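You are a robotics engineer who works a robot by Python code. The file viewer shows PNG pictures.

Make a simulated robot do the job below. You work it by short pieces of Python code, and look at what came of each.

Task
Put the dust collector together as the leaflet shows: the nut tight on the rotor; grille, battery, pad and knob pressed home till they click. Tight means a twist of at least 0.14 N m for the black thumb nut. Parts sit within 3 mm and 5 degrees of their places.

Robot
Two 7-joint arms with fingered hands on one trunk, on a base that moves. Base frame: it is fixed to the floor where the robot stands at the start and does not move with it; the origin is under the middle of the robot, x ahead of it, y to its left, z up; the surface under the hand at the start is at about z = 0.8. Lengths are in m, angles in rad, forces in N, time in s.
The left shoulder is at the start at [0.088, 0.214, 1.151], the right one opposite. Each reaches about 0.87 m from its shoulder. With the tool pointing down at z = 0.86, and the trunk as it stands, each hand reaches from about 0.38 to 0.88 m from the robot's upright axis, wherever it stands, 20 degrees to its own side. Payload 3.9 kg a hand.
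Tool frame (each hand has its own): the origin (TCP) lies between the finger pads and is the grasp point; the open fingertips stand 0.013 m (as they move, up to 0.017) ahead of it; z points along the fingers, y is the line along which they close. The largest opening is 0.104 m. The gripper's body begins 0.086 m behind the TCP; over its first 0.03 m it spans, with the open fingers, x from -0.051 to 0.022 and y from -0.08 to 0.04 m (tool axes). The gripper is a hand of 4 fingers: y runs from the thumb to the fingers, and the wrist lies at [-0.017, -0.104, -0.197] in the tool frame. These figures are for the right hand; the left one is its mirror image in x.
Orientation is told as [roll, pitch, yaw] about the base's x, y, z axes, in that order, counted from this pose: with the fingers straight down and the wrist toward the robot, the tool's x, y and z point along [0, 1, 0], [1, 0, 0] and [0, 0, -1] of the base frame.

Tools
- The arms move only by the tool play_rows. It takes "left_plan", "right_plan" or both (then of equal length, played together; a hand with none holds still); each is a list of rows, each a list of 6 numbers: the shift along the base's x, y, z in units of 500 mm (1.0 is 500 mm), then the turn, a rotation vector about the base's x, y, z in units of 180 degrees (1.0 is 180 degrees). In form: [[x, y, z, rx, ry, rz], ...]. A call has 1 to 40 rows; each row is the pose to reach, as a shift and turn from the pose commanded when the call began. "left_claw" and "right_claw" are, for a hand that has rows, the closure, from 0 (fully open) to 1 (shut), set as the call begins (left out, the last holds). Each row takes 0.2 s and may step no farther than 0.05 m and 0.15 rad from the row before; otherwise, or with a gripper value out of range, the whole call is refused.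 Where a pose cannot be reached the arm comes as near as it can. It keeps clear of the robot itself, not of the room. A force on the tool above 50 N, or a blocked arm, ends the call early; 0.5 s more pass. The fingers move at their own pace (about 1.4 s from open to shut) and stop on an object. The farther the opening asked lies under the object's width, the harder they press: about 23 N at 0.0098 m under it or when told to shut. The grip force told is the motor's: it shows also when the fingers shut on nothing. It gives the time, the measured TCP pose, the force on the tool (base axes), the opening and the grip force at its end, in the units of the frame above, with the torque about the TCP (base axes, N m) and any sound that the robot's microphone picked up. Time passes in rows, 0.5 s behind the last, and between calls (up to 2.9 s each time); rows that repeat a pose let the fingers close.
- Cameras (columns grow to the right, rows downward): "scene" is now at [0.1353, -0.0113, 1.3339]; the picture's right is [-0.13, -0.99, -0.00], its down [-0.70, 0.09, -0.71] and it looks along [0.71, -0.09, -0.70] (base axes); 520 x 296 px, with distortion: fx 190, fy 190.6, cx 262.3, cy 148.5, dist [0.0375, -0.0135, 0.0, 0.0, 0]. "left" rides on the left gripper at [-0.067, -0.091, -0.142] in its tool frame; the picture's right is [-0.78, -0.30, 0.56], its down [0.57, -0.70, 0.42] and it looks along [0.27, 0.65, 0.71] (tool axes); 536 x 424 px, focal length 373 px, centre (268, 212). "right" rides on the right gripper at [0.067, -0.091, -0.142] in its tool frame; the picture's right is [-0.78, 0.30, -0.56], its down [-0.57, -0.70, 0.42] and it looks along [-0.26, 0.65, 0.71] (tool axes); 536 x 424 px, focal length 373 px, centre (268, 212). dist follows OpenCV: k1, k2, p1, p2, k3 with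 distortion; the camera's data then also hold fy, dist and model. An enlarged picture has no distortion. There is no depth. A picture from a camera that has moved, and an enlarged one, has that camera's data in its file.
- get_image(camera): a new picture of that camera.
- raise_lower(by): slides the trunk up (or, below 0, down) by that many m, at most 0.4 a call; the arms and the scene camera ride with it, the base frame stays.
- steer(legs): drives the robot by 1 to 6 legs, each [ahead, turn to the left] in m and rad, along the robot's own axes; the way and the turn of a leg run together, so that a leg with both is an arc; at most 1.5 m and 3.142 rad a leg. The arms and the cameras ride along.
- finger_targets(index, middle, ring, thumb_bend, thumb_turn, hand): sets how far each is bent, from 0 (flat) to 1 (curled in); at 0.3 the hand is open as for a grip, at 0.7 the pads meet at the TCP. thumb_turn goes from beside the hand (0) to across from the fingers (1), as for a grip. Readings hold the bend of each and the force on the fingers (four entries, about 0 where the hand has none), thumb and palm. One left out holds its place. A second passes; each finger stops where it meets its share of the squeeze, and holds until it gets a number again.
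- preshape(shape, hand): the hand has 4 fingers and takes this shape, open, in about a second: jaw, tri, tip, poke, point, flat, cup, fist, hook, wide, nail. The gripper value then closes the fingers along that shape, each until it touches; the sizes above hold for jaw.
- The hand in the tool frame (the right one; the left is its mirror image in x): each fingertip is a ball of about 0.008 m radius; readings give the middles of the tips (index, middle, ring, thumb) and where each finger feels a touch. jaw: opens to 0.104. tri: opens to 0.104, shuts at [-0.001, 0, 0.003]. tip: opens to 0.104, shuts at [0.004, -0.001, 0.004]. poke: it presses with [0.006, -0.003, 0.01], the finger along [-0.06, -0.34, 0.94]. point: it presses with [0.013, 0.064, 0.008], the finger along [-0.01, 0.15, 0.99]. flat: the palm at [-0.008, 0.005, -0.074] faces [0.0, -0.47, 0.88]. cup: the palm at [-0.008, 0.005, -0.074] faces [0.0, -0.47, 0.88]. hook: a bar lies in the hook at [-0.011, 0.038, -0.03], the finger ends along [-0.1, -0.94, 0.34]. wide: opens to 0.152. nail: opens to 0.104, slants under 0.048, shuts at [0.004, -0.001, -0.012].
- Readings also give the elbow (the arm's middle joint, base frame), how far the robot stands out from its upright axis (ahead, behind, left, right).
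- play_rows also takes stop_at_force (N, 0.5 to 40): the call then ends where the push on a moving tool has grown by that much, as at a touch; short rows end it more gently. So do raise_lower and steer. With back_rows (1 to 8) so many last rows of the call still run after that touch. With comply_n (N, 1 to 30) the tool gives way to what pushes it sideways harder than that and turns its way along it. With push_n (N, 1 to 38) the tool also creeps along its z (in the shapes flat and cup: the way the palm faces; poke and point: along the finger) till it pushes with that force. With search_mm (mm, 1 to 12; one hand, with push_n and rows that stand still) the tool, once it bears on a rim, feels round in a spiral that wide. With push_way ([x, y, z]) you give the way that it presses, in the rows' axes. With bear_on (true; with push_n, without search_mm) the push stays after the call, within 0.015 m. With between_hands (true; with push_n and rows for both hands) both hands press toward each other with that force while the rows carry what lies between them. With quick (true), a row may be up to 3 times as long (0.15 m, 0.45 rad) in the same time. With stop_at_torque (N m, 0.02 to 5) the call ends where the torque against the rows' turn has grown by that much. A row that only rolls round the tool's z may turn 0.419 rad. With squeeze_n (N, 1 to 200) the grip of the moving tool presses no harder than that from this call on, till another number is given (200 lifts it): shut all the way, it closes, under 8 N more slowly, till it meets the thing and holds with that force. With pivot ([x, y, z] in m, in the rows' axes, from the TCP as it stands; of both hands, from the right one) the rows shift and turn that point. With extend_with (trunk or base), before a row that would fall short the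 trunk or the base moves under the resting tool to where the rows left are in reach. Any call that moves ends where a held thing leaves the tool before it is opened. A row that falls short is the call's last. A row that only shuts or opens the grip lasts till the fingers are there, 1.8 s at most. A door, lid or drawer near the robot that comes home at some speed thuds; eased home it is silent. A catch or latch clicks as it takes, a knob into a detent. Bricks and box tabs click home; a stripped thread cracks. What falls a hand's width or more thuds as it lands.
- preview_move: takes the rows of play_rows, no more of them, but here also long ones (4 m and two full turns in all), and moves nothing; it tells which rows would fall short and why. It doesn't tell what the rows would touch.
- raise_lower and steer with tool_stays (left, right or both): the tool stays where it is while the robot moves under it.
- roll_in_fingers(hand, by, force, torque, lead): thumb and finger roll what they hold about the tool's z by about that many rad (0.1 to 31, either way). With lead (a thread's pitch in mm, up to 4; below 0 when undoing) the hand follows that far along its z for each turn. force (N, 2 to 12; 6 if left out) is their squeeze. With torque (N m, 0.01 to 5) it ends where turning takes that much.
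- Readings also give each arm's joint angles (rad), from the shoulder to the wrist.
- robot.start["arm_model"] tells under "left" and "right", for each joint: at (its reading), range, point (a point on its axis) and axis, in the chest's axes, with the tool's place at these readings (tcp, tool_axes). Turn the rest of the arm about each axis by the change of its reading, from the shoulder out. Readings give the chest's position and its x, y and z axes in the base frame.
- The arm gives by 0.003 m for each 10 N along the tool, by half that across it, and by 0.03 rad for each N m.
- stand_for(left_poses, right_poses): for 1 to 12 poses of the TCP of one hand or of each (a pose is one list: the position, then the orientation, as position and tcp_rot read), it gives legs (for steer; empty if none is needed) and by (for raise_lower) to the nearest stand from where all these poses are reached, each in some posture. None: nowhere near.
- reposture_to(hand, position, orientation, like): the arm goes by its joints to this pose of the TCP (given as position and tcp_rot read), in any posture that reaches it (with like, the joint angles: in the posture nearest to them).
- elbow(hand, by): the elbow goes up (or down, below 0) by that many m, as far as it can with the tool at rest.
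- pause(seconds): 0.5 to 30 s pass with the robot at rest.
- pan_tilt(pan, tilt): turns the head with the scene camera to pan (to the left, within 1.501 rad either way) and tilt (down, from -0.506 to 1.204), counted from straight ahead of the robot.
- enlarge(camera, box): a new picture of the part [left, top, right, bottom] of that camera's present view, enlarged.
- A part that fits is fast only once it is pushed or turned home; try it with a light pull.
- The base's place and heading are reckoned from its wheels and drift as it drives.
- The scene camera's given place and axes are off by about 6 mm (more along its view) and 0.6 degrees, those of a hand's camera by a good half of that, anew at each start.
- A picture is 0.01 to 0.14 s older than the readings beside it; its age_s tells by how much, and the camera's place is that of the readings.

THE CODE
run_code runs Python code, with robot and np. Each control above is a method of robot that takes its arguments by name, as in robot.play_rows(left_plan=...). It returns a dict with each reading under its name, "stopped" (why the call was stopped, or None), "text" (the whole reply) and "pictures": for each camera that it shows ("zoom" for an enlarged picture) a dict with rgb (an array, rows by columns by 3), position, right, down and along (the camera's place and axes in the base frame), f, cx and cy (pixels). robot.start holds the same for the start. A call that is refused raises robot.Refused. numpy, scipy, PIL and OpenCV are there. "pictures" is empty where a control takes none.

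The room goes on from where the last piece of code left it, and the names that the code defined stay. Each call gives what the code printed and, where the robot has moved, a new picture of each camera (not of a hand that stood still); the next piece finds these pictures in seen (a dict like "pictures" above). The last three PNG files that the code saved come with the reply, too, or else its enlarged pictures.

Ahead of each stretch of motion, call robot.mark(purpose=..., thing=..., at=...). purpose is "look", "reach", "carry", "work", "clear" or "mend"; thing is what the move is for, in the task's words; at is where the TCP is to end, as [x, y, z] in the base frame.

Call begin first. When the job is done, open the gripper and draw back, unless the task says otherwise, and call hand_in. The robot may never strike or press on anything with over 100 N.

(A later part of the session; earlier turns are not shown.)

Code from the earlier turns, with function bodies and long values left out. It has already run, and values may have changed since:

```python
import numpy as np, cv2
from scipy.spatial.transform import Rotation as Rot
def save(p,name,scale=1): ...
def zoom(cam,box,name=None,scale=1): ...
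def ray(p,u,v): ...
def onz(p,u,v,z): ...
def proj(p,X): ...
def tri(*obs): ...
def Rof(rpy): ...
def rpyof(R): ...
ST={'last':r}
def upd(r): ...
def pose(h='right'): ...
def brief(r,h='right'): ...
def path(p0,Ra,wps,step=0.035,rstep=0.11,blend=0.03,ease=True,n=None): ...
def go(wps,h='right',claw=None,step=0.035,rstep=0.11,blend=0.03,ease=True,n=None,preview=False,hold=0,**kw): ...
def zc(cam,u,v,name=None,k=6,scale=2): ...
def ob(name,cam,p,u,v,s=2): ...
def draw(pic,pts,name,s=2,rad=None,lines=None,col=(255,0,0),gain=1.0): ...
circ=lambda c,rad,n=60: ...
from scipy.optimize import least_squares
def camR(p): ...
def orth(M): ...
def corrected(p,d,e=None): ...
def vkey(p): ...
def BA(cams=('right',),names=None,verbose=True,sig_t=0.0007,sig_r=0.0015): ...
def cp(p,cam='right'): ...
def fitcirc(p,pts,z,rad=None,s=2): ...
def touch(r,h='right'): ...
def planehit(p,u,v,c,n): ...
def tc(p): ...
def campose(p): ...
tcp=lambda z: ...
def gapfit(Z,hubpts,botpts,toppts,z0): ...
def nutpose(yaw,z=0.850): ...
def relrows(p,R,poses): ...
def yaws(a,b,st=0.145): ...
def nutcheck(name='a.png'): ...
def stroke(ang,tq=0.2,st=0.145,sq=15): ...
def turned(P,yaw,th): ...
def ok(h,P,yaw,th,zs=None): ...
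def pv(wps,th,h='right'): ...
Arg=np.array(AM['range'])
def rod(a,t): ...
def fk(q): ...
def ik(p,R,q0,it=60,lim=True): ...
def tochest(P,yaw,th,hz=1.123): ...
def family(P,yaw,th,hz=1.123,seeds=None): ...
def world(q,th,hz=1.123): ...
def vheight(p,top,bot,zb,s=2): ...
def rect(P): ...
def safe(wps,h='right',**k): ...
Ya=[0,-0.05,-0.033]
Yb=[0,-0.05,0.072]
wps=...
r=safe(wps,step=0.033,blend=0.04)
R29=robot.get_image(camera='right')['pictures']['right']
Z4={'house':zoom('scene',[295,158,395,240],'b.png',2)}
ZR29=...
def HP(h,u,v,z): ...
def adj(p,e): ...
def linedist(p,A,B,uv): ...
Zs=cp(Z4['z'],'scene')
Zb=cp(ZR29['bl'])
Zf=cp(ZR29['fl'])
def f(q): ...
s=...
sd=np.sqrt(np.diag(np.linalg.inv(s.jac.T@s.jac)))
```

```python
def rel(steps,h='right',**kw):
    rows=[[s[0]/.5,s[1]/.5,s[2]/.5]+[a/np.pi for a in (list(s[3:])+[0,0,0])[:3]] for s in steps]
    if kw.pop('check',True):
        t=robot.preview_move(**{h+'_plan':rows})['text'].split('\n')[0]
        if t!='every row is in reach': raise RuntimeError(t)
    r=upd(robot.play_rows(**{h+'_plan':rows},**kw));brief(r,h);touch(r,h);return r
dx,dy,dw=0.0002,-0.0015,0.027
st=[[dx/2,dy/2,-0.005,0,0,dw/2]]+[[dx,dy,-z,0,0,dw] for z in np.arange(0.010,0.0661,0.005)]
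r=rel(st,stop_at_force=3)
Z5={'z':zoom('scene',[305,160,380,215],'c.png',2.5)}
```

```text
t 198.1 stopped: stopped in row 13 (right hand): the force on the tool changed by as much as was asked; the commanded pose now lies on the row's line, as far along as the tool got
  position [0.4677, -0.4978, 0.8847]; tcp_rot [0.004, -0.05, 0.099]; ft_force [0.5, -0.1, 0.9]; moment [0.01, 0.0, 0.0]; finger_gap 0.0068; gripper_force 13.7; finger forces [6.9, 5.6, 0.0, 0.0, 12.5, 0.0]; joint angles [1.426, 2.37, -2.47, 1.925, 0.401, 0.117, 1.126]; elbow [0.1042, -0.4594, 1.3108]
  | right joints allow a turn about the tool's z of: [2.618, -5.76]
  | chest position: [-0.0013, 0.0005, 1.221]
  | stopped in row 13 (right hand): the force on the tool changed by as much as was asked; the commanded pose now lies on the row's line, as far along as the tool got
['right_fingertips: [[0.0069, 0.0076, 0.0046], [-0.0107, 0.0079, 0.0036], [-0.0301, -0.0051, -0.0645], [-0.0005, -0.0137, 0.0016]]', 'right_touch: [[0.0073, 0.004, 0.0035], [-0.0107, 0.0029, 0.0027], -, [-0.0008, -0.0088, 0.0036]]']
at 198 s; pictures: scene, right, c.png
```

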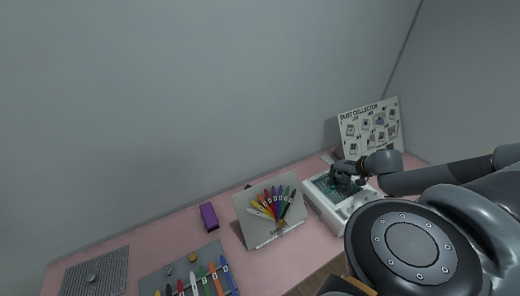

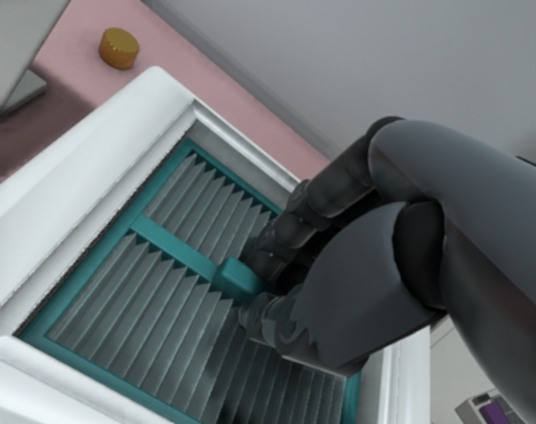

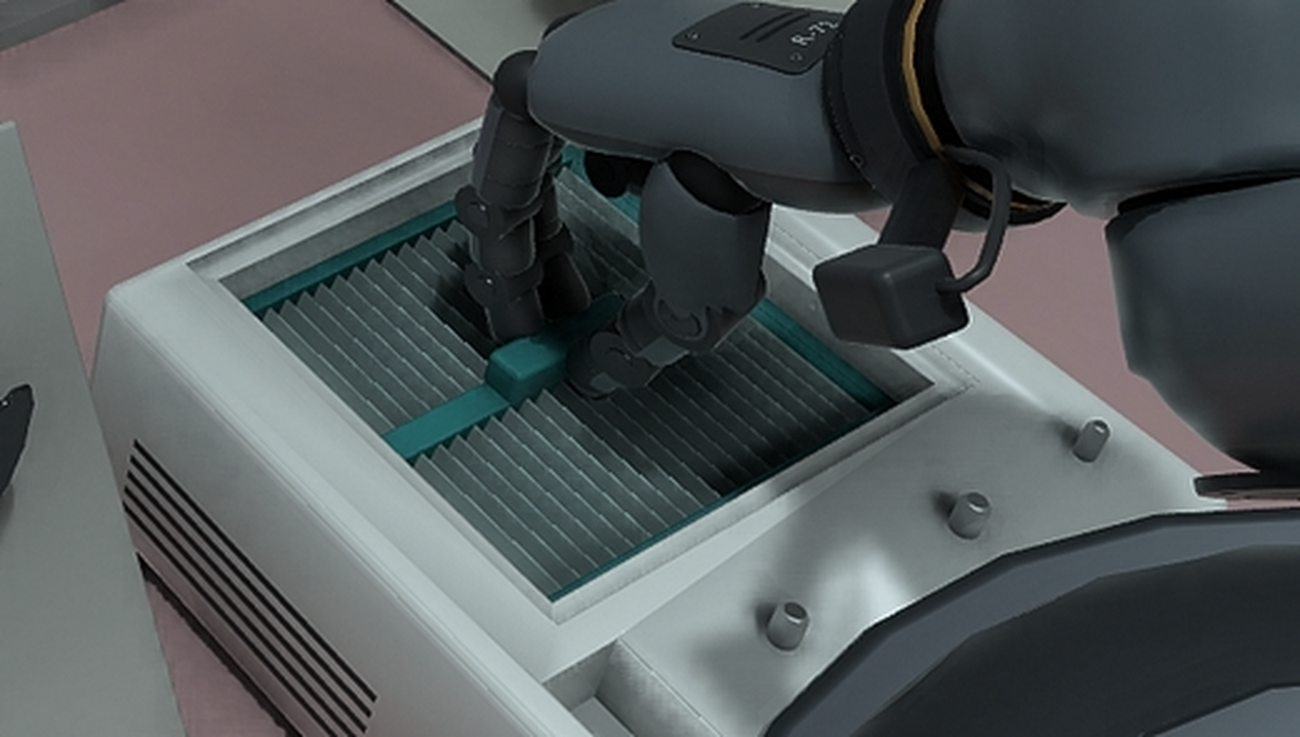

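```python
robot.mark(purpose="clear",thing="filter",at=[0.53,-0.22,1.04])
p,R=pose()
rows=[[0]*6]+path(p,R,[(p+[0,0,0.06],R),([0.48,-0.48,1.03],Rof([0,0,0.1])),([0.545,-0.33,1.04],Rof([0,0,0.15])),([0.555,-0.12,1.04],Rof([0,0,0.2]))],step=0.033,blend=0.03)
print(robot.preview_move(right_plan=rows)['text'].split('\n')[0])
end=rows[-1]
for dth in [0.3,0.35,0.42]:
  for gy in [0.5,0.8]:
    ex=[]
    for P_,yw in [([0.5,0.28,0.97],gy),([0.537,0.318,0.815],gy),([0.53,0.30,1.0],gy)]:
        t=turned(P_,yw,dth);ex.append(np.r_[(np.array(t[:3])-p)/0.5,Rot.from_matrix(Rof(t[3:])@R.T).as_rotvec()/np.pi].tolist())
    print(dth,gy,robot.preview_move(right_plan=rows+ex)['text'].split('\n')[0])
```

```text
right hand would fall short: row 15, 16, 17, 18, 19 (row 15: joint 2, 7 at its end (1 is at the shoulder); short by 0.013 m and 0.017 rad; another posture of the arm reaches the last pose; with extend_with the robot looks for a place from which the rows are in reach)
0.3 0.5 right hand would fall short: row 15, 16, 17, 18, 19, 20, 21, 22 (row 15: joint 2, 7 at its end (1 is at the shoulder); short by 0.013 m and 0.017 rad; another posture of the arm reaches the last pose; with extend_with the robot looks for a place from which the rows are in reach)
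0.3 0.8 right hand would fall short: row 15, 16, 17, 18, 19, 20, 21, 22 (row 15: joint 2, 7 at its end (1 is at the shoulder); short by 0.013 m and 0.017 rad; another posture of the arm reaches the last pose; with extend_with the robot looks for a place from which the rows are in reach)
0.35 0.5 right hand would fall short: row 15, 16, 17, 18, 19, 20, 21 (row 15: joint 2, 7 at its end (1 is at the shoulder); short by 0.013 m and 0.017 rad; another posture of the arm reaches the last pose; with extend_with the robot looks for a place from which the rows are in reach)
0.35 0.8 right hand would fall short: row 15, 16, 17, 18, 19, 20, 21, 22 (row 15: joint 2, 7 at its end (1 is at the shoulder); short by 0.013 m and 0.017 rad; another posture of the arm reaches the last pose; with extend_with the robot looks for a place from which the rows are in reach)
0.42 0.5 right hand would fall short: row 15, 16, 17, 18, 19, 20, 21, 22 (row 15: joint 2, 7 at its end (1 is at the shoulder); short by 0.013 m and 0.017 rad; another posture of the arm reaches the last pose; with extend_with the robot looks for a place from which the rows are in reach)
0.42 0.8 right hand would fall short: row 15, 16, 17, 18, 19, 20, 21, 22 (row 15: joint 2, 7 at its end (1 is at the shoulder); short by 0.013 m and 0.017 rad; another posture of the arm reaches the last pose; with extend_with the robot looks for a place from which the rows are in reach)
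at 198 s; pictures: scene
```

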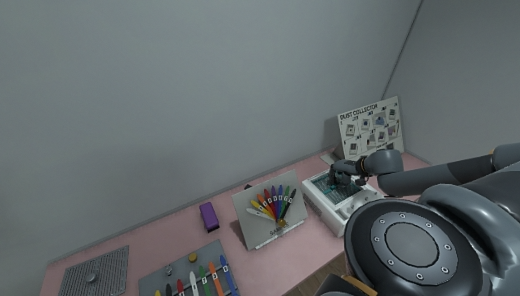

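```python
rows=[[0]*6]+path(p,R,[(p+[0,0,0.06],R),(p+[0.01,0.01,0.135],R)],step=0.033,blend=0.03)
t=robot.preview_move(right_plan=rows)['text'].split('\n')[0];print(t)
if t=='every row is in reach':
    r=upd(robot.play_rows(right_plan=rows,right_claw=0.62));brief(r)
    R30=robot.get_image(camera='right')['pictures']['right']
    ZR30=zoom('right',[0,190,300,424],'a.png',2)
    Z6={'z':zoom('scene',[305,160,380,215],'c.png',2.5)}
def simrep(tgt,yaw,pick,th=None,show=True):
    r=ST['last'];th=r['robot x, y, heading'][2];hz=r['chest position'][2];q0=np.array(r['right_joint angles'])
    o=family(tgt,yaw,th,hz);q1=min(o,key=pick)[:7];print('pick',np.round(q1,2))
    for s in np.linspace(0,1,9):
        x,Q,P=world(q0+(q1-q0)*s,th,hz);print(np.round(x,3),np.round(rpyof(Q),2),'elbow',np.round(P[3],2))
    return q1
q1=simrep([0.57,0.02,1.04],0.25,lambda a:abs(a[1]-0.7))
```

```text
every row is in reach
t 201.1 stopped: None
  position [0.4784, -0.4873, 1.0202]; tcp_rot [0.004, -0.048, 0.098]; ft_force [0.1, 0.1, 0.0]; moment [-0.01, -0.01, -0.05]; finger_gap 0.0412; gripper_force 0.0; finger forces [0.1, 0.0, 0.0, 0.0, 0.0, 0.0]; joint angles [0.7, 2.548, -1.716, 2.056, 0.286, 0.316, 1.543]; elbow [0.1017, -0.4079, 1.41]
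  | right joints allow a turn about the tool's z of: [0.0, -5.585]
  | chest position: [-0.0008, 0.0005, 1.221]
pick [ 0.59  0.75 -0.53  2.21  0.52 -1.74  0.98]
[ 0.479 -0.487  1.02 ] [ 0.   -0.05  0.1 ] elbow [ 0.1  -0.41  1.41]
[ 0.549 -0.423  0.982] [-0.08 -0.07  0.21] elbow [ 0.15 -0.43  1.38]
[ 0.601 -0.342  0.956] [-0.13 -0.1   0.29] elbow [ 0.2  -0.45  1.34]
[ 0.634 -0.254  0.944] [-0.17 -0.14  0.35] elbow [ 0.25 -0.45  1.29]
[ 0.647 -0.168  0.948] [-0.18 -0.17  0.36] elbow [ 0.29 -0.44  1.25]
[ 0.644 -0.094  0.965] [-0.16 -0.18  0.35] elbow [ 0.32 -0.42  1.19]
[ 0.628 -0.037  0.989] [-0.12 -0.16  0.32] elbow [ 0.34 -0.39  1.14]
[0.603 0.    1.016] [-0.06 -0.1   0.28] elbow [ 0.35 -0.35  1.1 ]
[0.57 0.02 1.04] [-0.   -0.    0.25] elbow [ 0.35 -0.3   1.06]
at 201 s; pictures: scene, right, a.png, c.png
```

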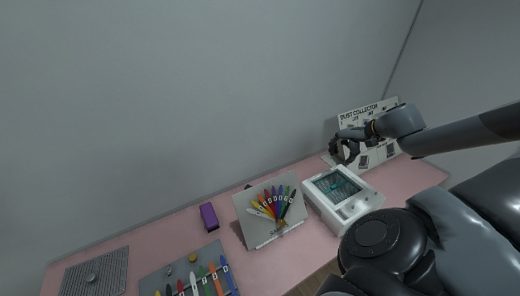

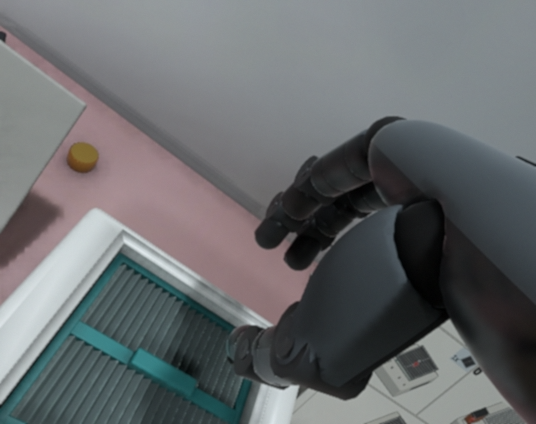

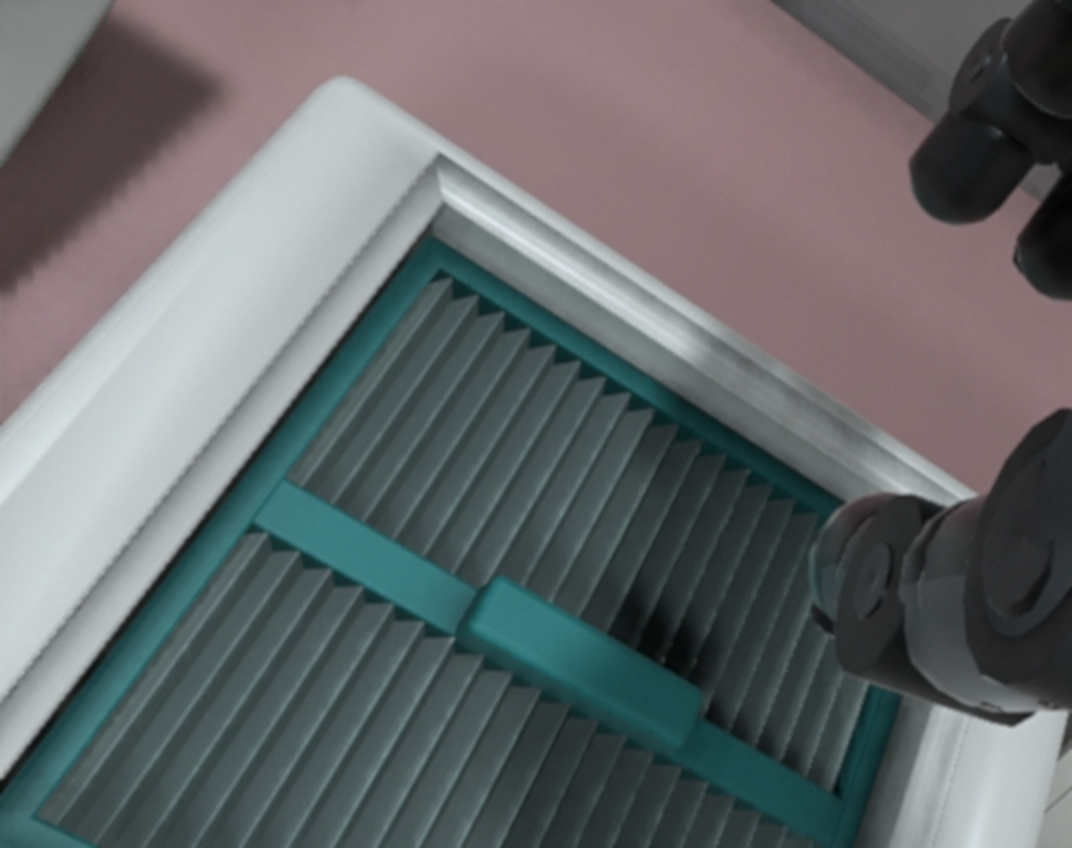

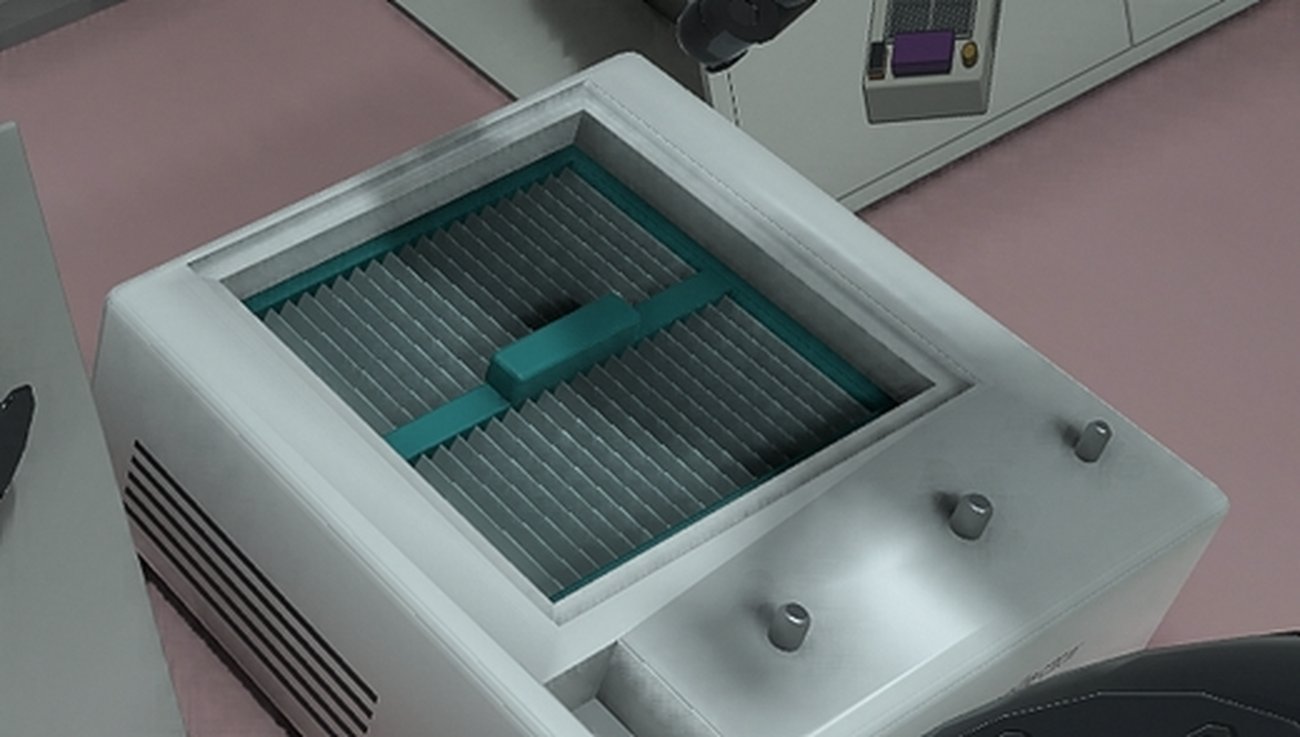

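```python
th=r['robot x, y, heading'][2];hz=r['chest position'][2];q0=np.array(r['right_joint angles'])
res=[]
for tgt in [[0.50,0.05,1.12],[0.50,-0.1,1.12],[0.50,-0.25,1.10],[0.48,-0.35,1.08],[0.55,-0.1,1.15],[0.52,0.1,1.15],[0.45,-0.4,1.05]]:
    for yaw in [0.25,0.6]:
        for a in family(tgt,yaw,th,hz)[::2]:
            W=[world(q0+(a[:7]-q0)*s,th,hz) for s in np.linspace(0,1,13)]
            T=np.array([w[0] for w in W]);res.append((round(T[:,2].min(),3),round(T[:,0].max(),3),tgt,yaw,np.round(a[:7],2),round(a[-1],2)))
for x in sorted([x for x in res if x[1]<0.62],key=lambda x:-x[0])[:25]: print(x)
```

```text
(np.float64(0.991), np.float64(0.619), [0.5, -0.25, 1.1], 0.6, array([-0.49,  1.17,  0.82,  2.43,  1.48, -1.38,  0.17]), np.float64(1.14))
(np.float64(0.99), np.float64(0.617), [0.5, -0.25, 1.1], 0.6, array([-0.54,  1.2 ,  0.84,  2.43,  1.5 , -1.35,  0.17]), np.float64(1.15))
(np.float64(0.989), np.float64(0.615), [0.5, -0.25, 1.1], 0.6, array([-0.6 ,  1.24,  0.88,  2.42,  1.53, -1.3 ,  0.17]), np.float64(1.17))
(np.float64(0.977), np.float64(0.619), [0.48, -0.35, 1.08], 0.25, array([-0.55,  0.9 ,  0.92,  2.43,  1.26, -1.53,  0.21]), np.float64(1.08))
(np.float64(0.97), np.float64(0.61), [0.48, -0.35, 1.08], 0.25, array([-0.69,  0.98,  0.97,  2.43,  1.32, -1.4 ,  0.24]), np.float64(1.12))
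(np.float64(0.966), np.float64(0.604), [0.48, -0.35, 1.08], 0.25, array([-0.79,  1.02,  1.01,  2.43,  1.35, -1.32,  0.25]), np.float64(1.14))
(np.float64(0.966), np.float64(0.603), [0.48, -0.35, 1.08], 0.25, array([-0.8 ,  1.03,  1.01,  2.43,  1.36, -1.32,  0.26]), np.float64(1.15))
(np.float64(0.963), np.float64(0.614), [0.45, -0.4, 1.05], 0.25, array([-0.67,  0.76,  1.  ,  2.4 ,  1.29, -1.48,  0.01]), np.float64(1.07))
(np.float64(0.953), np.float64(0.602), [0.45, -0.4, 1.05], 0.25, array([-0.81,  0.84,  1.03,  2.4 ,  1.36, -1.34,  0.04]), np.float64(1.11))
(np.float64(0.948), np.float64(0.597), [0.45, -0.4, 1.05], 0.25, array([-0.88,  0.87,  1.05,  2.4 ,  1.38, -1.29,  0.05]), np.float64(1.13))
(np.float64(0.945), np.float64(0.609), [0.45, -0.4, 1.05], 0.6, array([-0.99,  1.  ,  1.12,  2.25,  1.73, -1.22, -0.37]), np.float64(1.17))
(np.float64(0.935), np.float64(0.585), [0.45, -0.4, 1.05], 0.25, array([-1.05,  0.95,  1.1 ,  2.39,  1.45, -1.13,  0.07]), np.float64(1.18))
at 201 s; pictures: none, as the robot has not moved
```

```python
p,R=pose()
def ex_rows(p,R,lst,dth):
    ex=[]
    for P_,yw in lst:
        t=turned(P_,yw,dth);ex.append(np.r_[(np.array(t[:3])-p)/0.5,Rot.from_matrix(Rof(t[3:])@R.T).as_rotvec()/np.pi].tolist())
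    return ex
for name,wps in dict(
 back=[([0.565,-0.33,1.035],[0,-0.05,0.03]),([0.575,-0.1,1.035],[0,-0.05,-0.033])],
 back2=[([0.58,-0.36,1.02],[0,-0.05,0.1]),([0.58,-0.1,1.02],[0,0,0.2])],
 yawp=[([0.58,-0.36,1.02],[0,0,0.4]),([0.58,-0.1,1.02],[0,0,0.5])],
 yawn=[([0.58,-0.36,1.02],[0,0,-0.2]),([0.58,-0.1,1.02],[0,0,-0.2])],
 pitch=[([0.58,-0.36,1.02],[0,-0.3,0.1]),([0.58,-0.1,1.02],[0,-0.3,0.2])],
 pitch2=[([0.58,-0.36,1.02],[0,0.2,0.1]),([0.58,-0.1,1.02],[0,0.1,0.2])]).items():
    rows=path(p,R,[(w[0],Rof(w[1])) for w in wps],step=0.033,blend=0.04)
    print(name,len(rows),robot.preview_move(right_plan=rows+ex_rows(p,R,[([0.5,0.28,0.97],0.6),([0.537,0.318,0.815],0.6)],0.35))['text'].split('\n')[0])
```

```text
back 15 right hand would fall short: row 16, 17 (row 16: joint 1, 2 at its end (1 is at the shoulder); short by 0.084 m and 0.122 rad; another posture of the arm reaches the last pose; with extend_with the robot looks for a place from which the rows are in reach)
back2 15 right hand would fall short: row 16, 17 (row 16: joint 1, 2 at its end (1 is at the shoulder); short by 0.08 m and 0.017 rad; another posture of the arm reaches the last pose; with extend_with the robot looks for a place from which the rows are in reach)
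yawp 15 right hand would fall short: row 16, 17 (row 16: joint 1, 2 at its end (1 is at the shoulder); short by 0.072 m and 0.105 rad; another posture of the arm reaches the last pose; with extend_with the robot looks for a place from which the rows are in reach)
yawn 15 every row is in reach
pitch 15 every row is in reach
pitch2 15 right hand would fall short: row 11, 12, 13, 14, 15, 16, 17 (row 11: joint 2, 7 at its end (1 is at the shoulder); short by 0.033 m and 0.017 rad; another posture of the arm reaches the last pose; with extend_with the robot looks for a place from which the rows are in reach)
at 201 s; pictures: scene
```

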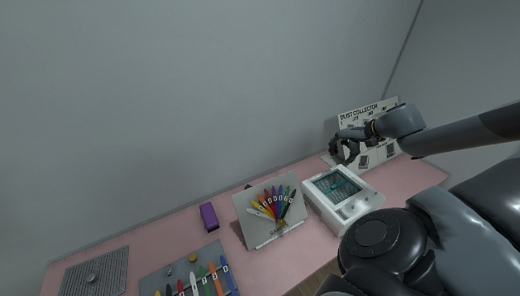

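```python
robot.mark(purpose="reach",thing="grille",at=[0.537,0.318,0.817])
rows=path(p,R,[(w[0],Rof(w[1])) for w in [([0.58,-0.36,1.02],[0,-0.3,0.1]),([0.58,-0.1,1.02],[0,-0.3,0.2])]],step=0.033,blend=0.04)
r=upd(robot.play_rows(right_plan=rows));brief(r);print(r['stands out'])
p,R=pose()
print(robot.preview_move(right_plan=ex_rows(p,R,[([0.5,0.28,0.97],0.6),([0.537,0.318,0.815],0.6)],0.35))['text'].split('\n')[0])
```

```text
t 204.5 stopped: None
  position [0.5793, -0.1018, 1.0203]; tcp_rot [-0.004, -0.303, 0.203]; ft_force [0.1, 1.3, 0.0]; moment [0.01, -0.02, -0.01]; finger_gap 0.0412; gripper_force 0.0; finger forces [0.0, 0.0, 0.0, 0.0, 0.0, 0.0]; joint angles [1.471, 1.798, -1.953, 2.466, 0.182, -0.871, 1.789]; elbow [0.2766, -0.4341, 1.3084]
  | right joints allow a turn about the tool's z of: [1.571, -0.698]
  | chest position: [-0.0008, 0.0005, 1.2214]
[0.577, 0.243, 0.565, 0.573]
every row is in reach
at 204 s; pictures: scene, right
```

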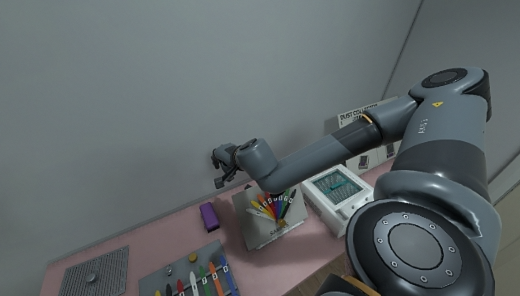

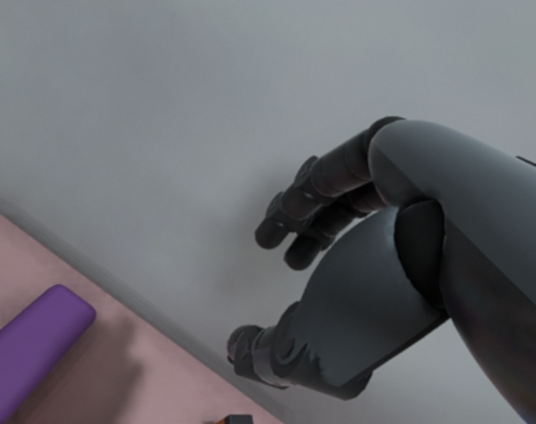

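```python
r=upd(robot.steer(legs=[[0,0.35]]));brief(r);print(r['robot x, y, heading'])
r=safe([([0.49,0.29,0.97],[0,0,0.6])],step=0.033)
R31=robot.get_image(camera='right')['pictures']['right']
u,v=proj(cp(R31),[0.537,0.318,0.81]);print(u,v)
ZR31={'g':zc('right',u,v,k=1.7),'k':zc('right',u,v,k=6)}
draw(ZR31['g'],[],'a.png',gain=1.3);draw(ZR31['k'],[],'b.png',gain=1.3)
```

```text
t 206.5 stopped: None
  position [0.5798, 0.1018, 1.0205]; tcp_rot [-0.005, -0.303, 0.547]; ft_force [-0.2, 0.1, -0.3]; moment [-0.01, 0.02, -0.01]; finger_gap 0.0412; gripper_force 0.0; finger forces [0.0, 0.0, 0.1, 0.1, 0.1, 0.1]; joint angles [1.47, 1.796, -1.951, 2.463, 0.182, -0.869, 1.789]; elbow [0.4071, -0.3163, 1.3059]
  | chest position: [-0.0009, 0.0005, 1.2214]
[-0.0003, -0.0033, 0.646]
t 208.8 stopped: None
  position [0.4896, 0.2904, 0.9695]; tcp_rot [0.003, 0.005, 0.599]; ft_force [-0.5, -1.1, -0.2]; moment [-0.02, 0.01, -0.01]; finger_gap 0.0412; gripper_force 0.0; finger forces [0.1, 0.0, 0.0, 0.0, 0.0, 0.0]; joint angles [1.604, 1.011, -1.803, 2.112, 0.81, -1.103, 1.78]; elbow [0.4862, -0.1019, 1.2925]
  | right joints allow a turn about the tool's z of: [1.571, -0.873]
  | chest position: [-0.0001, -0.0011, 1.221]
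193.3309837760999 285.5223071692845
at 209 s; pictures: scene, right, left, a.png, b.png
```

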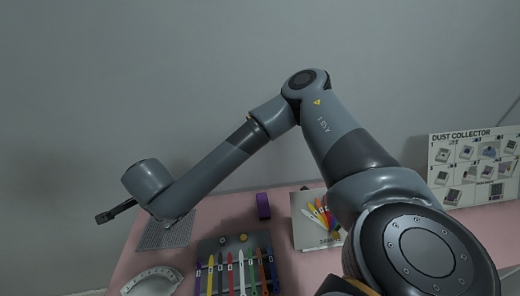

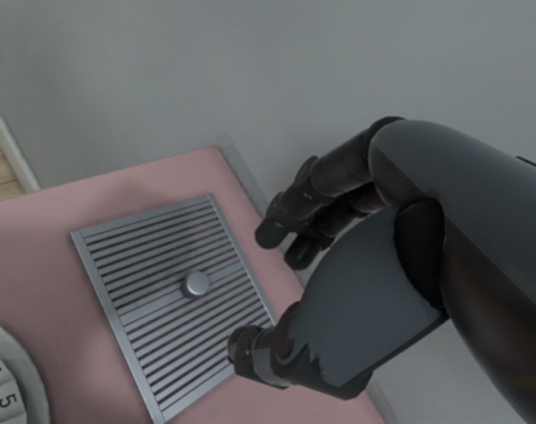

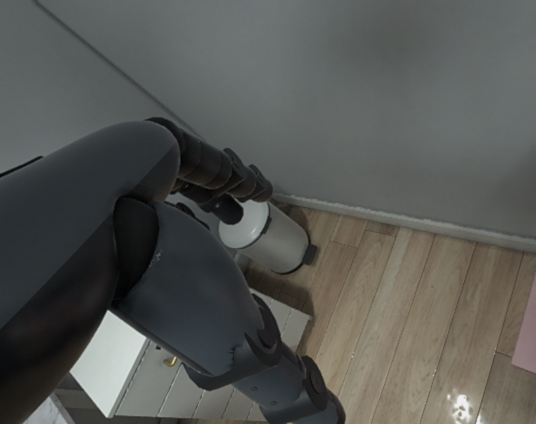

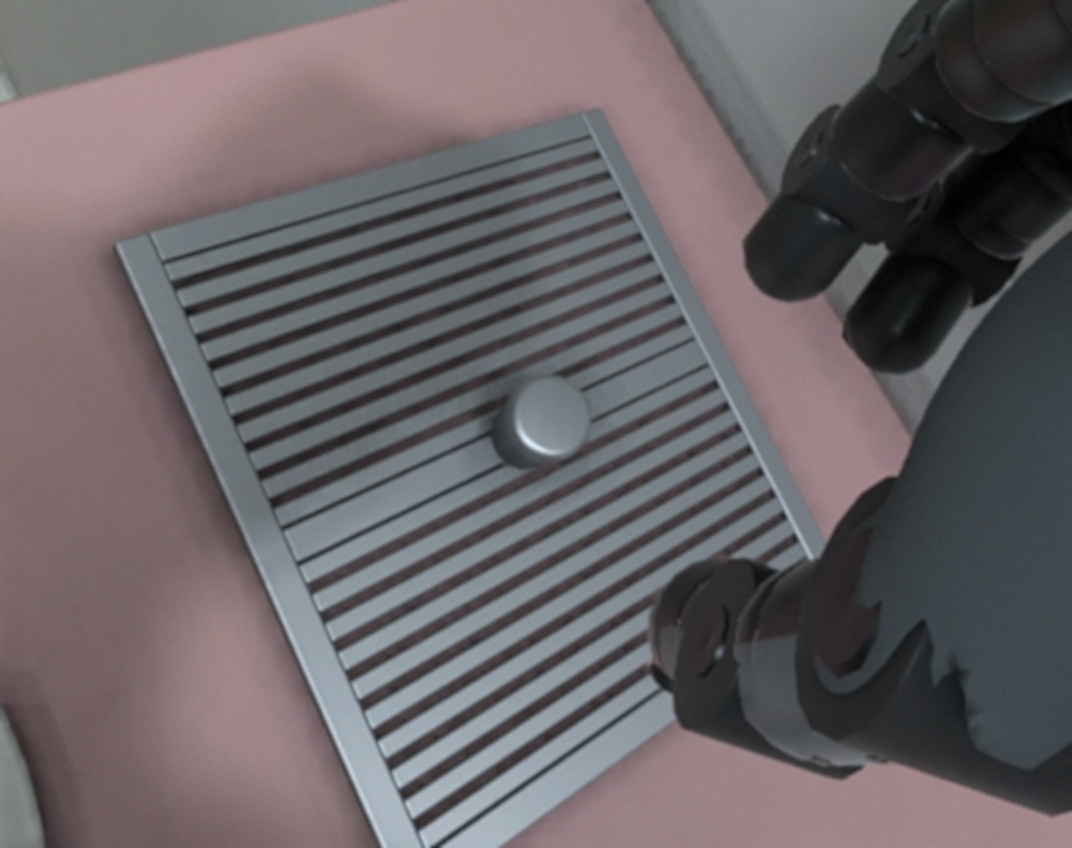

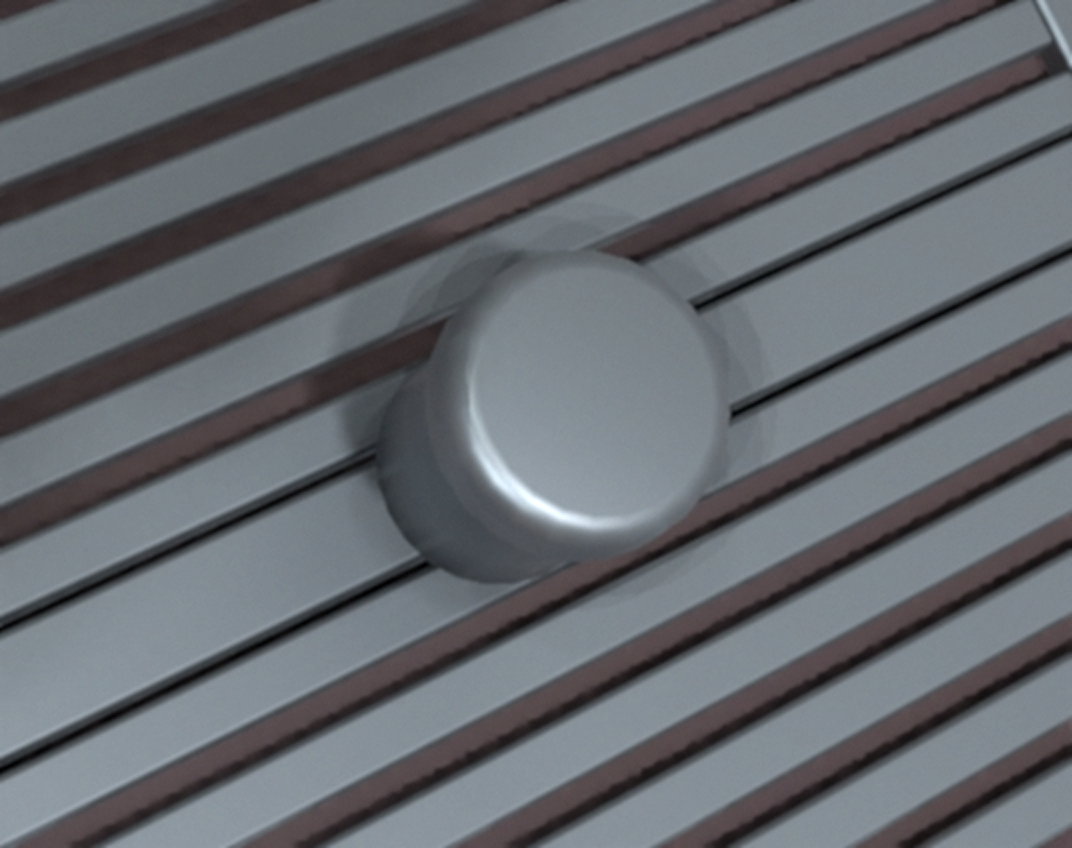

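```python
Z=cp(ZR31['g']);K=cp(ZR31['k'])
for z in [0.803,0.806]:
    a=onz(Z,599/2,108/2,z);b=onz(Z,116/2,245/2,z);c=onz(Z,381/2,846/2,z);d=onz(Z,820/2,550/2,z);e=onz(Z,500/2,846/2,z);g=onz(Z,675/2,718/2,z)
    u=(a-b)/np.linalg.norm(a-b);v=np.cross([0,0,1],u)
    print(z,a,b,'L',np.linalg.norm(a-b),'yaw',np.arctan2(u[1],u[0]),np.arctan2(-(b-c)[0],(b-c)[1]),np.arctan2(-(a-d)[0],(a-d)[1]),'W',(b-e)@v,(b-g)@v,'ctr',(a+b)/2-v*((b-e)@v)/2)
    print('base',fitcirc(K,[(378,455),(390,510),(430,560),(490,582),(540,578),(395,395)],z))
for z in [0.816,0.819,0.822]: print('top',fitcirc(K,[(530,253),(600,252),(690,300),(729,410),(700,500),(640,545),(445,400),(455,330),(490,500)],z))
```

```text
0.803 [0.60675915 0.39777525 0.803     ] [0.46537913 0.39763557 0.803     ] L 0.14138008794177967 yaw 0.000988013512446191 -0.005131922945976933 -0.021897488421230207 W 0.16107126870981855 0.16105727939013714 ctr [0.53614871 0.31716982 0.803     ]
base (array([0.53650237, 0.31724446, 0.803     ]), np.float64(0.00904996244311993), array([ 0.01,  0.02,  0.03, -0.12,  0.07, -0.03]))
0.806 [0.60451557 0.39675199 0.806     ] [0.46452716 0.39661367 0.806     ] L 0.13998847345763485 yaw 0.000988013512445949 -0.005131922945977125 -0.021897488421230286 W 0.15948583250179696 0.15947198088000622 ctr [0.53460015 0.31693995 0.806     ]
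base (array([0.53495034, 0.31701386, 0.806     ]), np.float64(0.008960883005105951), array([ 0.01,  0.02,  0.03, -0.11,  0.07, -0.02]))
top (array([0.53875773, 0.31762025, 0.816     ]), np.float64(0.011154451111927052), array([ 0.15, -0.15,  0.18, -0.14, -0.08,  0.14, -0.05, -0.07,  0.02]))
top (array([0.53711335, 0.31737551, 0.819     ]), np.float64(0.0110397653090013), array([ 0.15, -0.15,  0.18, -0.14, -0.08,  0.14, -0.05, -0.07,  0.02]))
top (array([0.53546898, 0.31713077, 0.822     ]), np.float64(0.01092507950607596), array([ 0.15, -0.15,  0.17, -0.14, -0.08,  0.14, -0.05, -0.07,  0.02]))
at 209 s; pictures: none, as the robot has not moved
```

```python
Y=[0,0,0.6];Rt=Rof(Y);c=np.array([0.5364,0.3172,0]);t=c-Rt@np.array([-0.001,-0.001,0])
r=safe([(t+[-0.005,-0.003,0.88],Y),(t+[0,0,0.838],Y)],claw=0.62,step=0.03,blend=0.02)
ZR32=zc('right',255,300,k=3)
draw(cp(ZR32),[c+[0,0,0.821]],'a.png',gain=1.4,lines=[circ(c+[0,0,0.820],0.011),circ(c+[0,0,0.803],0.009)])
```

```text
t 211.3 stopped: None
  position [0.5381, 0.3176, 0.8386]; tcp_rot [0.0, -0.007, 0.6]; ft_force [0.7, 0.0, 0.2]; moment [0.05, 0.01, 0.01]; finger_gap 0.0412; gripper_force 0.1; finger forces [0.0, 0.1, 0.0, 0.1, 0.0, 0.1]; joint angles [1.374, 0.775, -1.885, 1.698, 0.593, -0.902, 1.824]; elbow [0.4831, -0.0575, 1.2085]
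  | right joints allow a turn about the tool's z of: [1.92, -2.094]
  | chest position: [-0.0004, -0.0006, 1.2224]
at 211 s; pictures: scene, right, a.png
```

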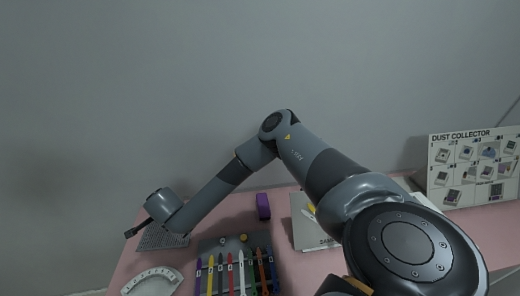

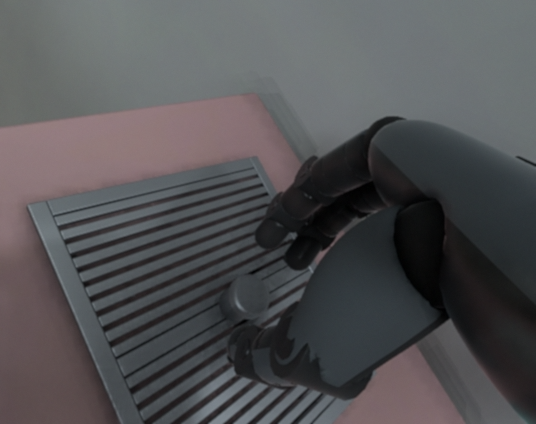

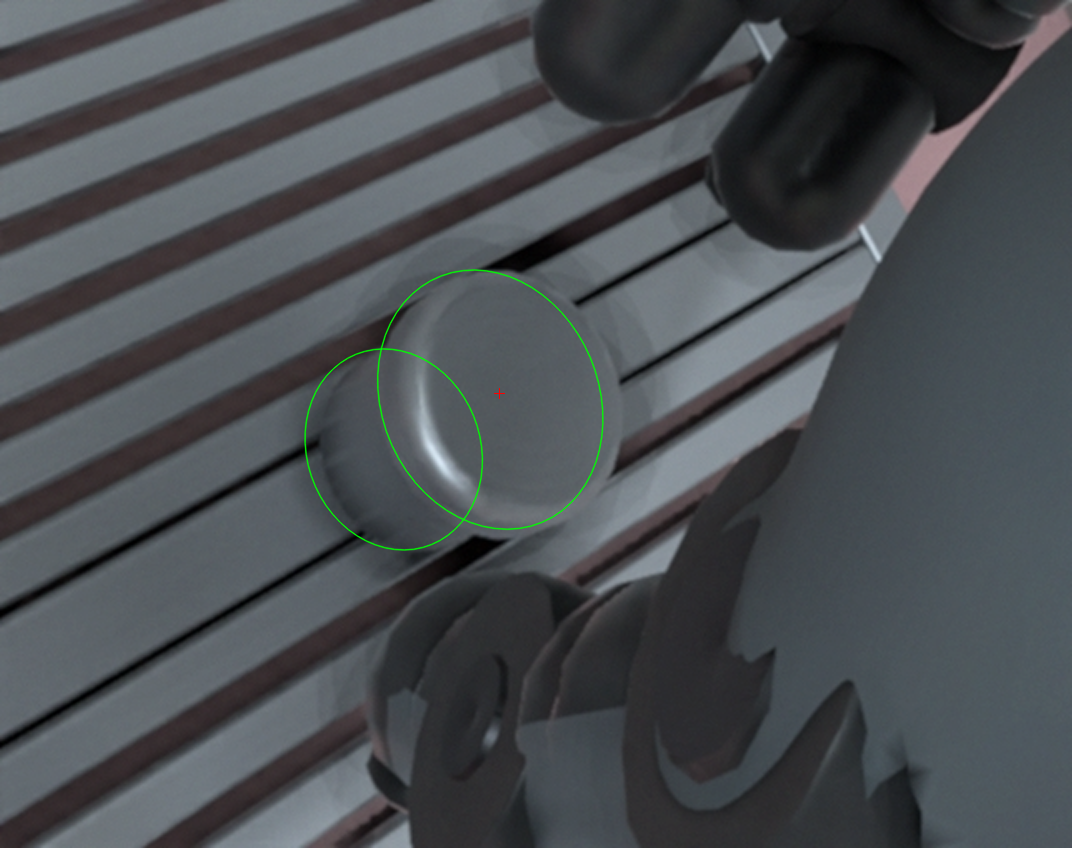

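```python
r=rel([[0.0003,-0.0009,-z] for z in (0.005,0.010,0.014,0.018,0.0205)],stop_at_force=3)
r=upd(robot.play_rows(right_plan=[[0]*6]*3,right_claw=1.0,squeeze_n=16));brief(r);touch(r)
ZR33=robot.get_image(camera='right')['pictures']['right'];draw(ZR33,[],'a.png',gain=1.4)
```

```text
t 212.8 stopped: None
  position [0.5376, 0.3164, 0.8175]; tcp_rot [-0.001, -0.005, 0.602]; ft_force [0.6, 0.2, -0.1]; moment [0.0, -0.04, 0.03]; finger_gap 0.0412; gripper_force 0.2; finger forces [0.0, 0.0, 0.0, 0.0, 0.1, 0.0]; joint angles [1.344, 0.74, -1.909, 1.648, 0.557, -0.876, 1.855]; elbow [0.4842, -0.0532, 1.1991]
  | right joints allow a turn about the tool's z of: [1.745, -2.094]
  | chest position: [-0.0004, -0.0004, 1.2234]
['right_fingertips: [[0.0082, 0.0275, 0.0043], [-0.0112, 0.0264, 0.0046], [-0.03, -0.0068, -0.0544], [-0.0005, -0.0291, 0.0032]]']
t 214.9 stopped: None
  position [0.5376, 0.3165, 0.8172]; tcp_rot [0.0, -0.005, 0.601]; ft_force [0.1, 0.0, 0.1]; moment [-0.02, 0.0, -0.02]; finger_gap 0.0122; gripper_force 12.2; finger forces [4.9, 3.7, 0.1, 0.0, 8.7, 0.0]; joint angles [1.344, 0.74, -1.909, 1.648, 0.557, -0.874, 1.855]; elbow [0.4842, -0.0532, 1.1991]
  | right joints allow a turn about the tool's z of: [1.745, -2.094]
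  | chest position: [-0.0004, -0.0003, 1.2234]
['right_mean force: [0.11, -0.16, 0.09]', 'right_fingertips: [[0.0083, 0.0136, 0.0039], [-0.0106, 0.0079, 0.0033], [-0.0305, -0.0072, -0.0591], [-0.0003, -0.0159, 0.0021]]', 'right_touch: [[0.0064, 0.0092, 0.0019], [-0.0069, 0.0063, 0.0011], -, [0.0025, -0.0126, 0.0005]]']
at 215 s; pictures: scene, right, a.png
```

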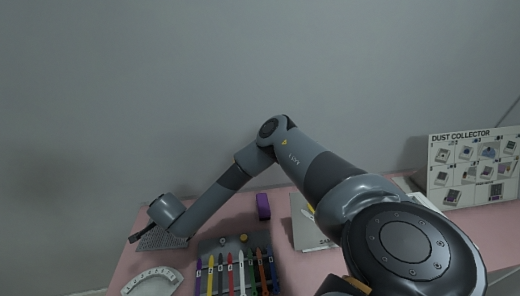

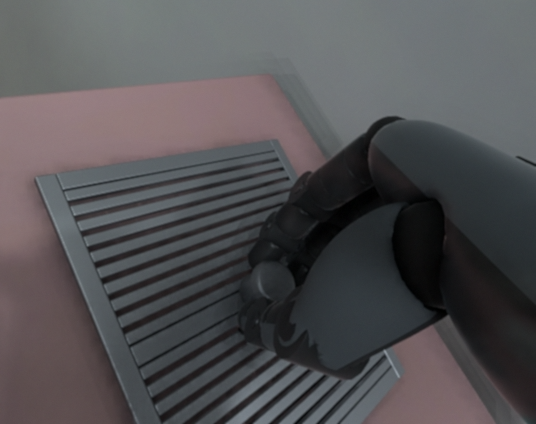

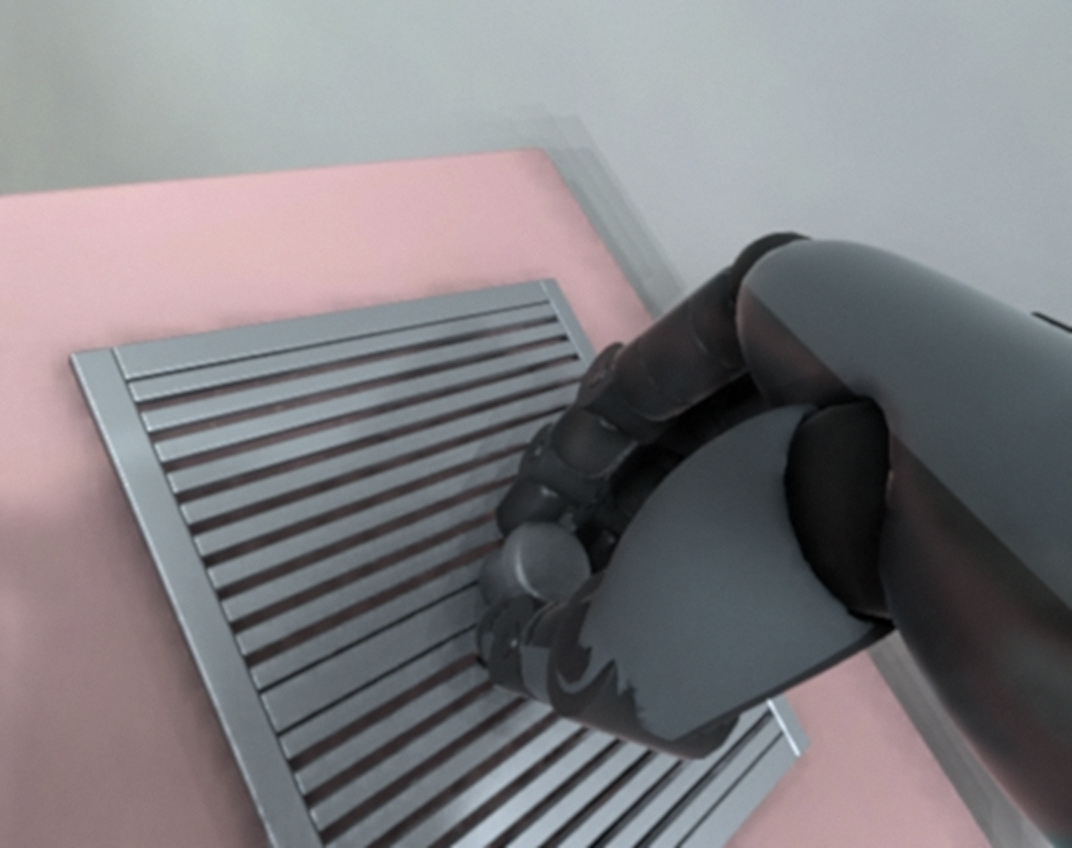

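```python
def simarm(q0,wps,th,hz,W=np.ones(7),kn=0.0,qref=None,ds=0.01):
    q=np.array(q0,float);Zr=Rot.from_rotvec([0,0,-th]).as_matrix();x,Q,_,_=fk(q);out=[]
    qref=Arg.mean(1) if qref is None else qref
    for P_,rp in wps:
        p1=Zr@np.array(P_)-[0,0,hz];R1=Zr@Rof(rp);rv=Rot.from_matrix(R1@Q.T).as_rotvec();n=int(max(np.linalg.norm(p1-x)/ds,np.linalg.norm(rv)/ds/3))+1
        for k in range(1,n+1):
            pt=x+(p1-x)*k/n;Rt=Rot.from_rotvec(rv*k/n).as_matrix()@Q
            for it in range(2):
                xx,QQ,P,A=fk(q);e=np.r_[pt-xx,0.3*Rot.from_matrix(Rt@QQ.T).as_rotvec()];J=np.vstack([np.cross(A,xx-P).T,0.3*A.T])
                Jp=(W[:,None]*J.T)@np.linalg.inv(J@(W[:,None]*J.T)+1e-5*np.eye(6));dq=Jp@e
                if it==0: dq=dq+(np.eye(7)-Jp@J)@(kn*(qref-q))
                q=q+dq
        x,Q=p1,R1;out.append(q.copy())
    return out
T=[([0.833,0.674,-1.262,1.792,0.295,-1.468,1.688],[([0.572,0.10,1.01],Ya),([0.585,-0.1,1.035],Ya),([0.565,-0.33,1.035],[0,-0.05,0.03]),([0.47,-0.495,1.025],Yb),([0.467,-0.497,0.945],Yb)],0.298,1.221,[1.054,2.438,-2.098,2.023,0.319,0.171,1.34]),
([0.911,0.85,-1.038,2.292,0.585,-1.808,1.625],[([0.568,0.105,0.9],[0,0,-0.03]),([0.578,0.105,0.842],[0,0,-0.03])],0.298,1.221,[0.836,0.667,-1.269,1.756,0.344,-1.428,1.681]),
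([0.7,2.548,-1.716,2.056,0.286,0.316,1.543],[([0.58,-0.36,1.02],[0,-0.3,0.1]),([0.58,-0.1,1.02],[0,-0.3,0.2])],0.298,1.221,[1.471,1.798,-1.953,2.466,0.182,-0.871,1.789]),
([-0.269,1.054,0.387,1.909,1.34,-1.199,-0.333],[([0.469,-0.5,0.934],[0,0,0.36]),([0.44,-0.46,1.02],[0,0,0.1]),([0.403,-0.368,1.068],[0,0,-0.275])],0,1.123,[-1.124,1.517,1.442,2.512,1.442,-1.311,0.984]),
([-0.054,1.117,0.88,2.253,1.388,-1.88,0.318],[([0.475,-0.47,1.0],[0,0,0.5]),([0.615,-0.434,0.975],[0,0,0.5]),([0.624,-0.43,0.875],[0,0,0.5])],0,1.123,[0.438,1.052,-0.143,1.517,1.311,-1.229,-0.358])]
for q0,w,th_,hz_,qe in T:
    print('true',qe)
    for kn in [0,0.005,0.02]: print('   ',kn,np.round(simarm(q0,w,th_,hz_,kn=kn)[-1],2))
```

```text
true [1.054, 2.438, -2.098, 2.023, 0.319, 0.171, 1.34]
    0 [ 0.85  2.42 -1.92  2.11  0.84  0.15  0.91]
    0.005 [-0.75  0.71  0.82  2.11  1.14 -1.12 -0.11]
    0.02 [-0.51  0.53  0.89  2.11  1.   -1.36 -0.24]
true [0.836, 0.667, -1.269, 1.756, 0.344, -1.428, 1.681]
    0 [ 0.84  0.67 -1.27  1.76  0.35 -1.43  1.68]
    0.005 [ 0.79  0.65 -1.22  1.75  0.31 -1.44  1.64]
    0.02 [ 0.68  0.57 -1.09  1.73  0.22 -1.48  1.53]
true [1.471, 1.798, -1.953, 2.466, 0.182, -0.871, 1.789]
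    0 [ 1.55  1.79 -2.04  2.46  0.18 -0.86  1.8 ]
    0.005 [ 1.48  1.8  -1.96  2.46  0.19 -0.87  1.79]
    0.02 [ 1.25  1.8  -1.7   2.47  0.21 -0.88  1.76]
true [-1.124, 1.517, 1.442, 2.512, 1.442, -1.311, 0.984]
    0 [-0.28  1.31  0.78  2.54  1.29 -1.7   0.92]
    0.005 [-0.23  1.28  0.75  2.54  1.27 -1.74  0.91]
    0.02 [-0.11  1.2   0.67  2.54  1.22 -1.83  0.88]
true [0.438, 1.052, -0.143, 1.517, 1.311, -1.229, -0.358]
    0 [ 0.43  0.96 -0.05  1.51  1.22 -1.3  -0.38]
    0.005 [ 0.43  0.95 -0.04  1.51  1.21 -1.31 -0.38]
    0.02 [ 0.43  0.94 -0.04  1.51  1.2  -1.32 -0.38]
at 215 s; pictures: none, as the robot has not moved
```

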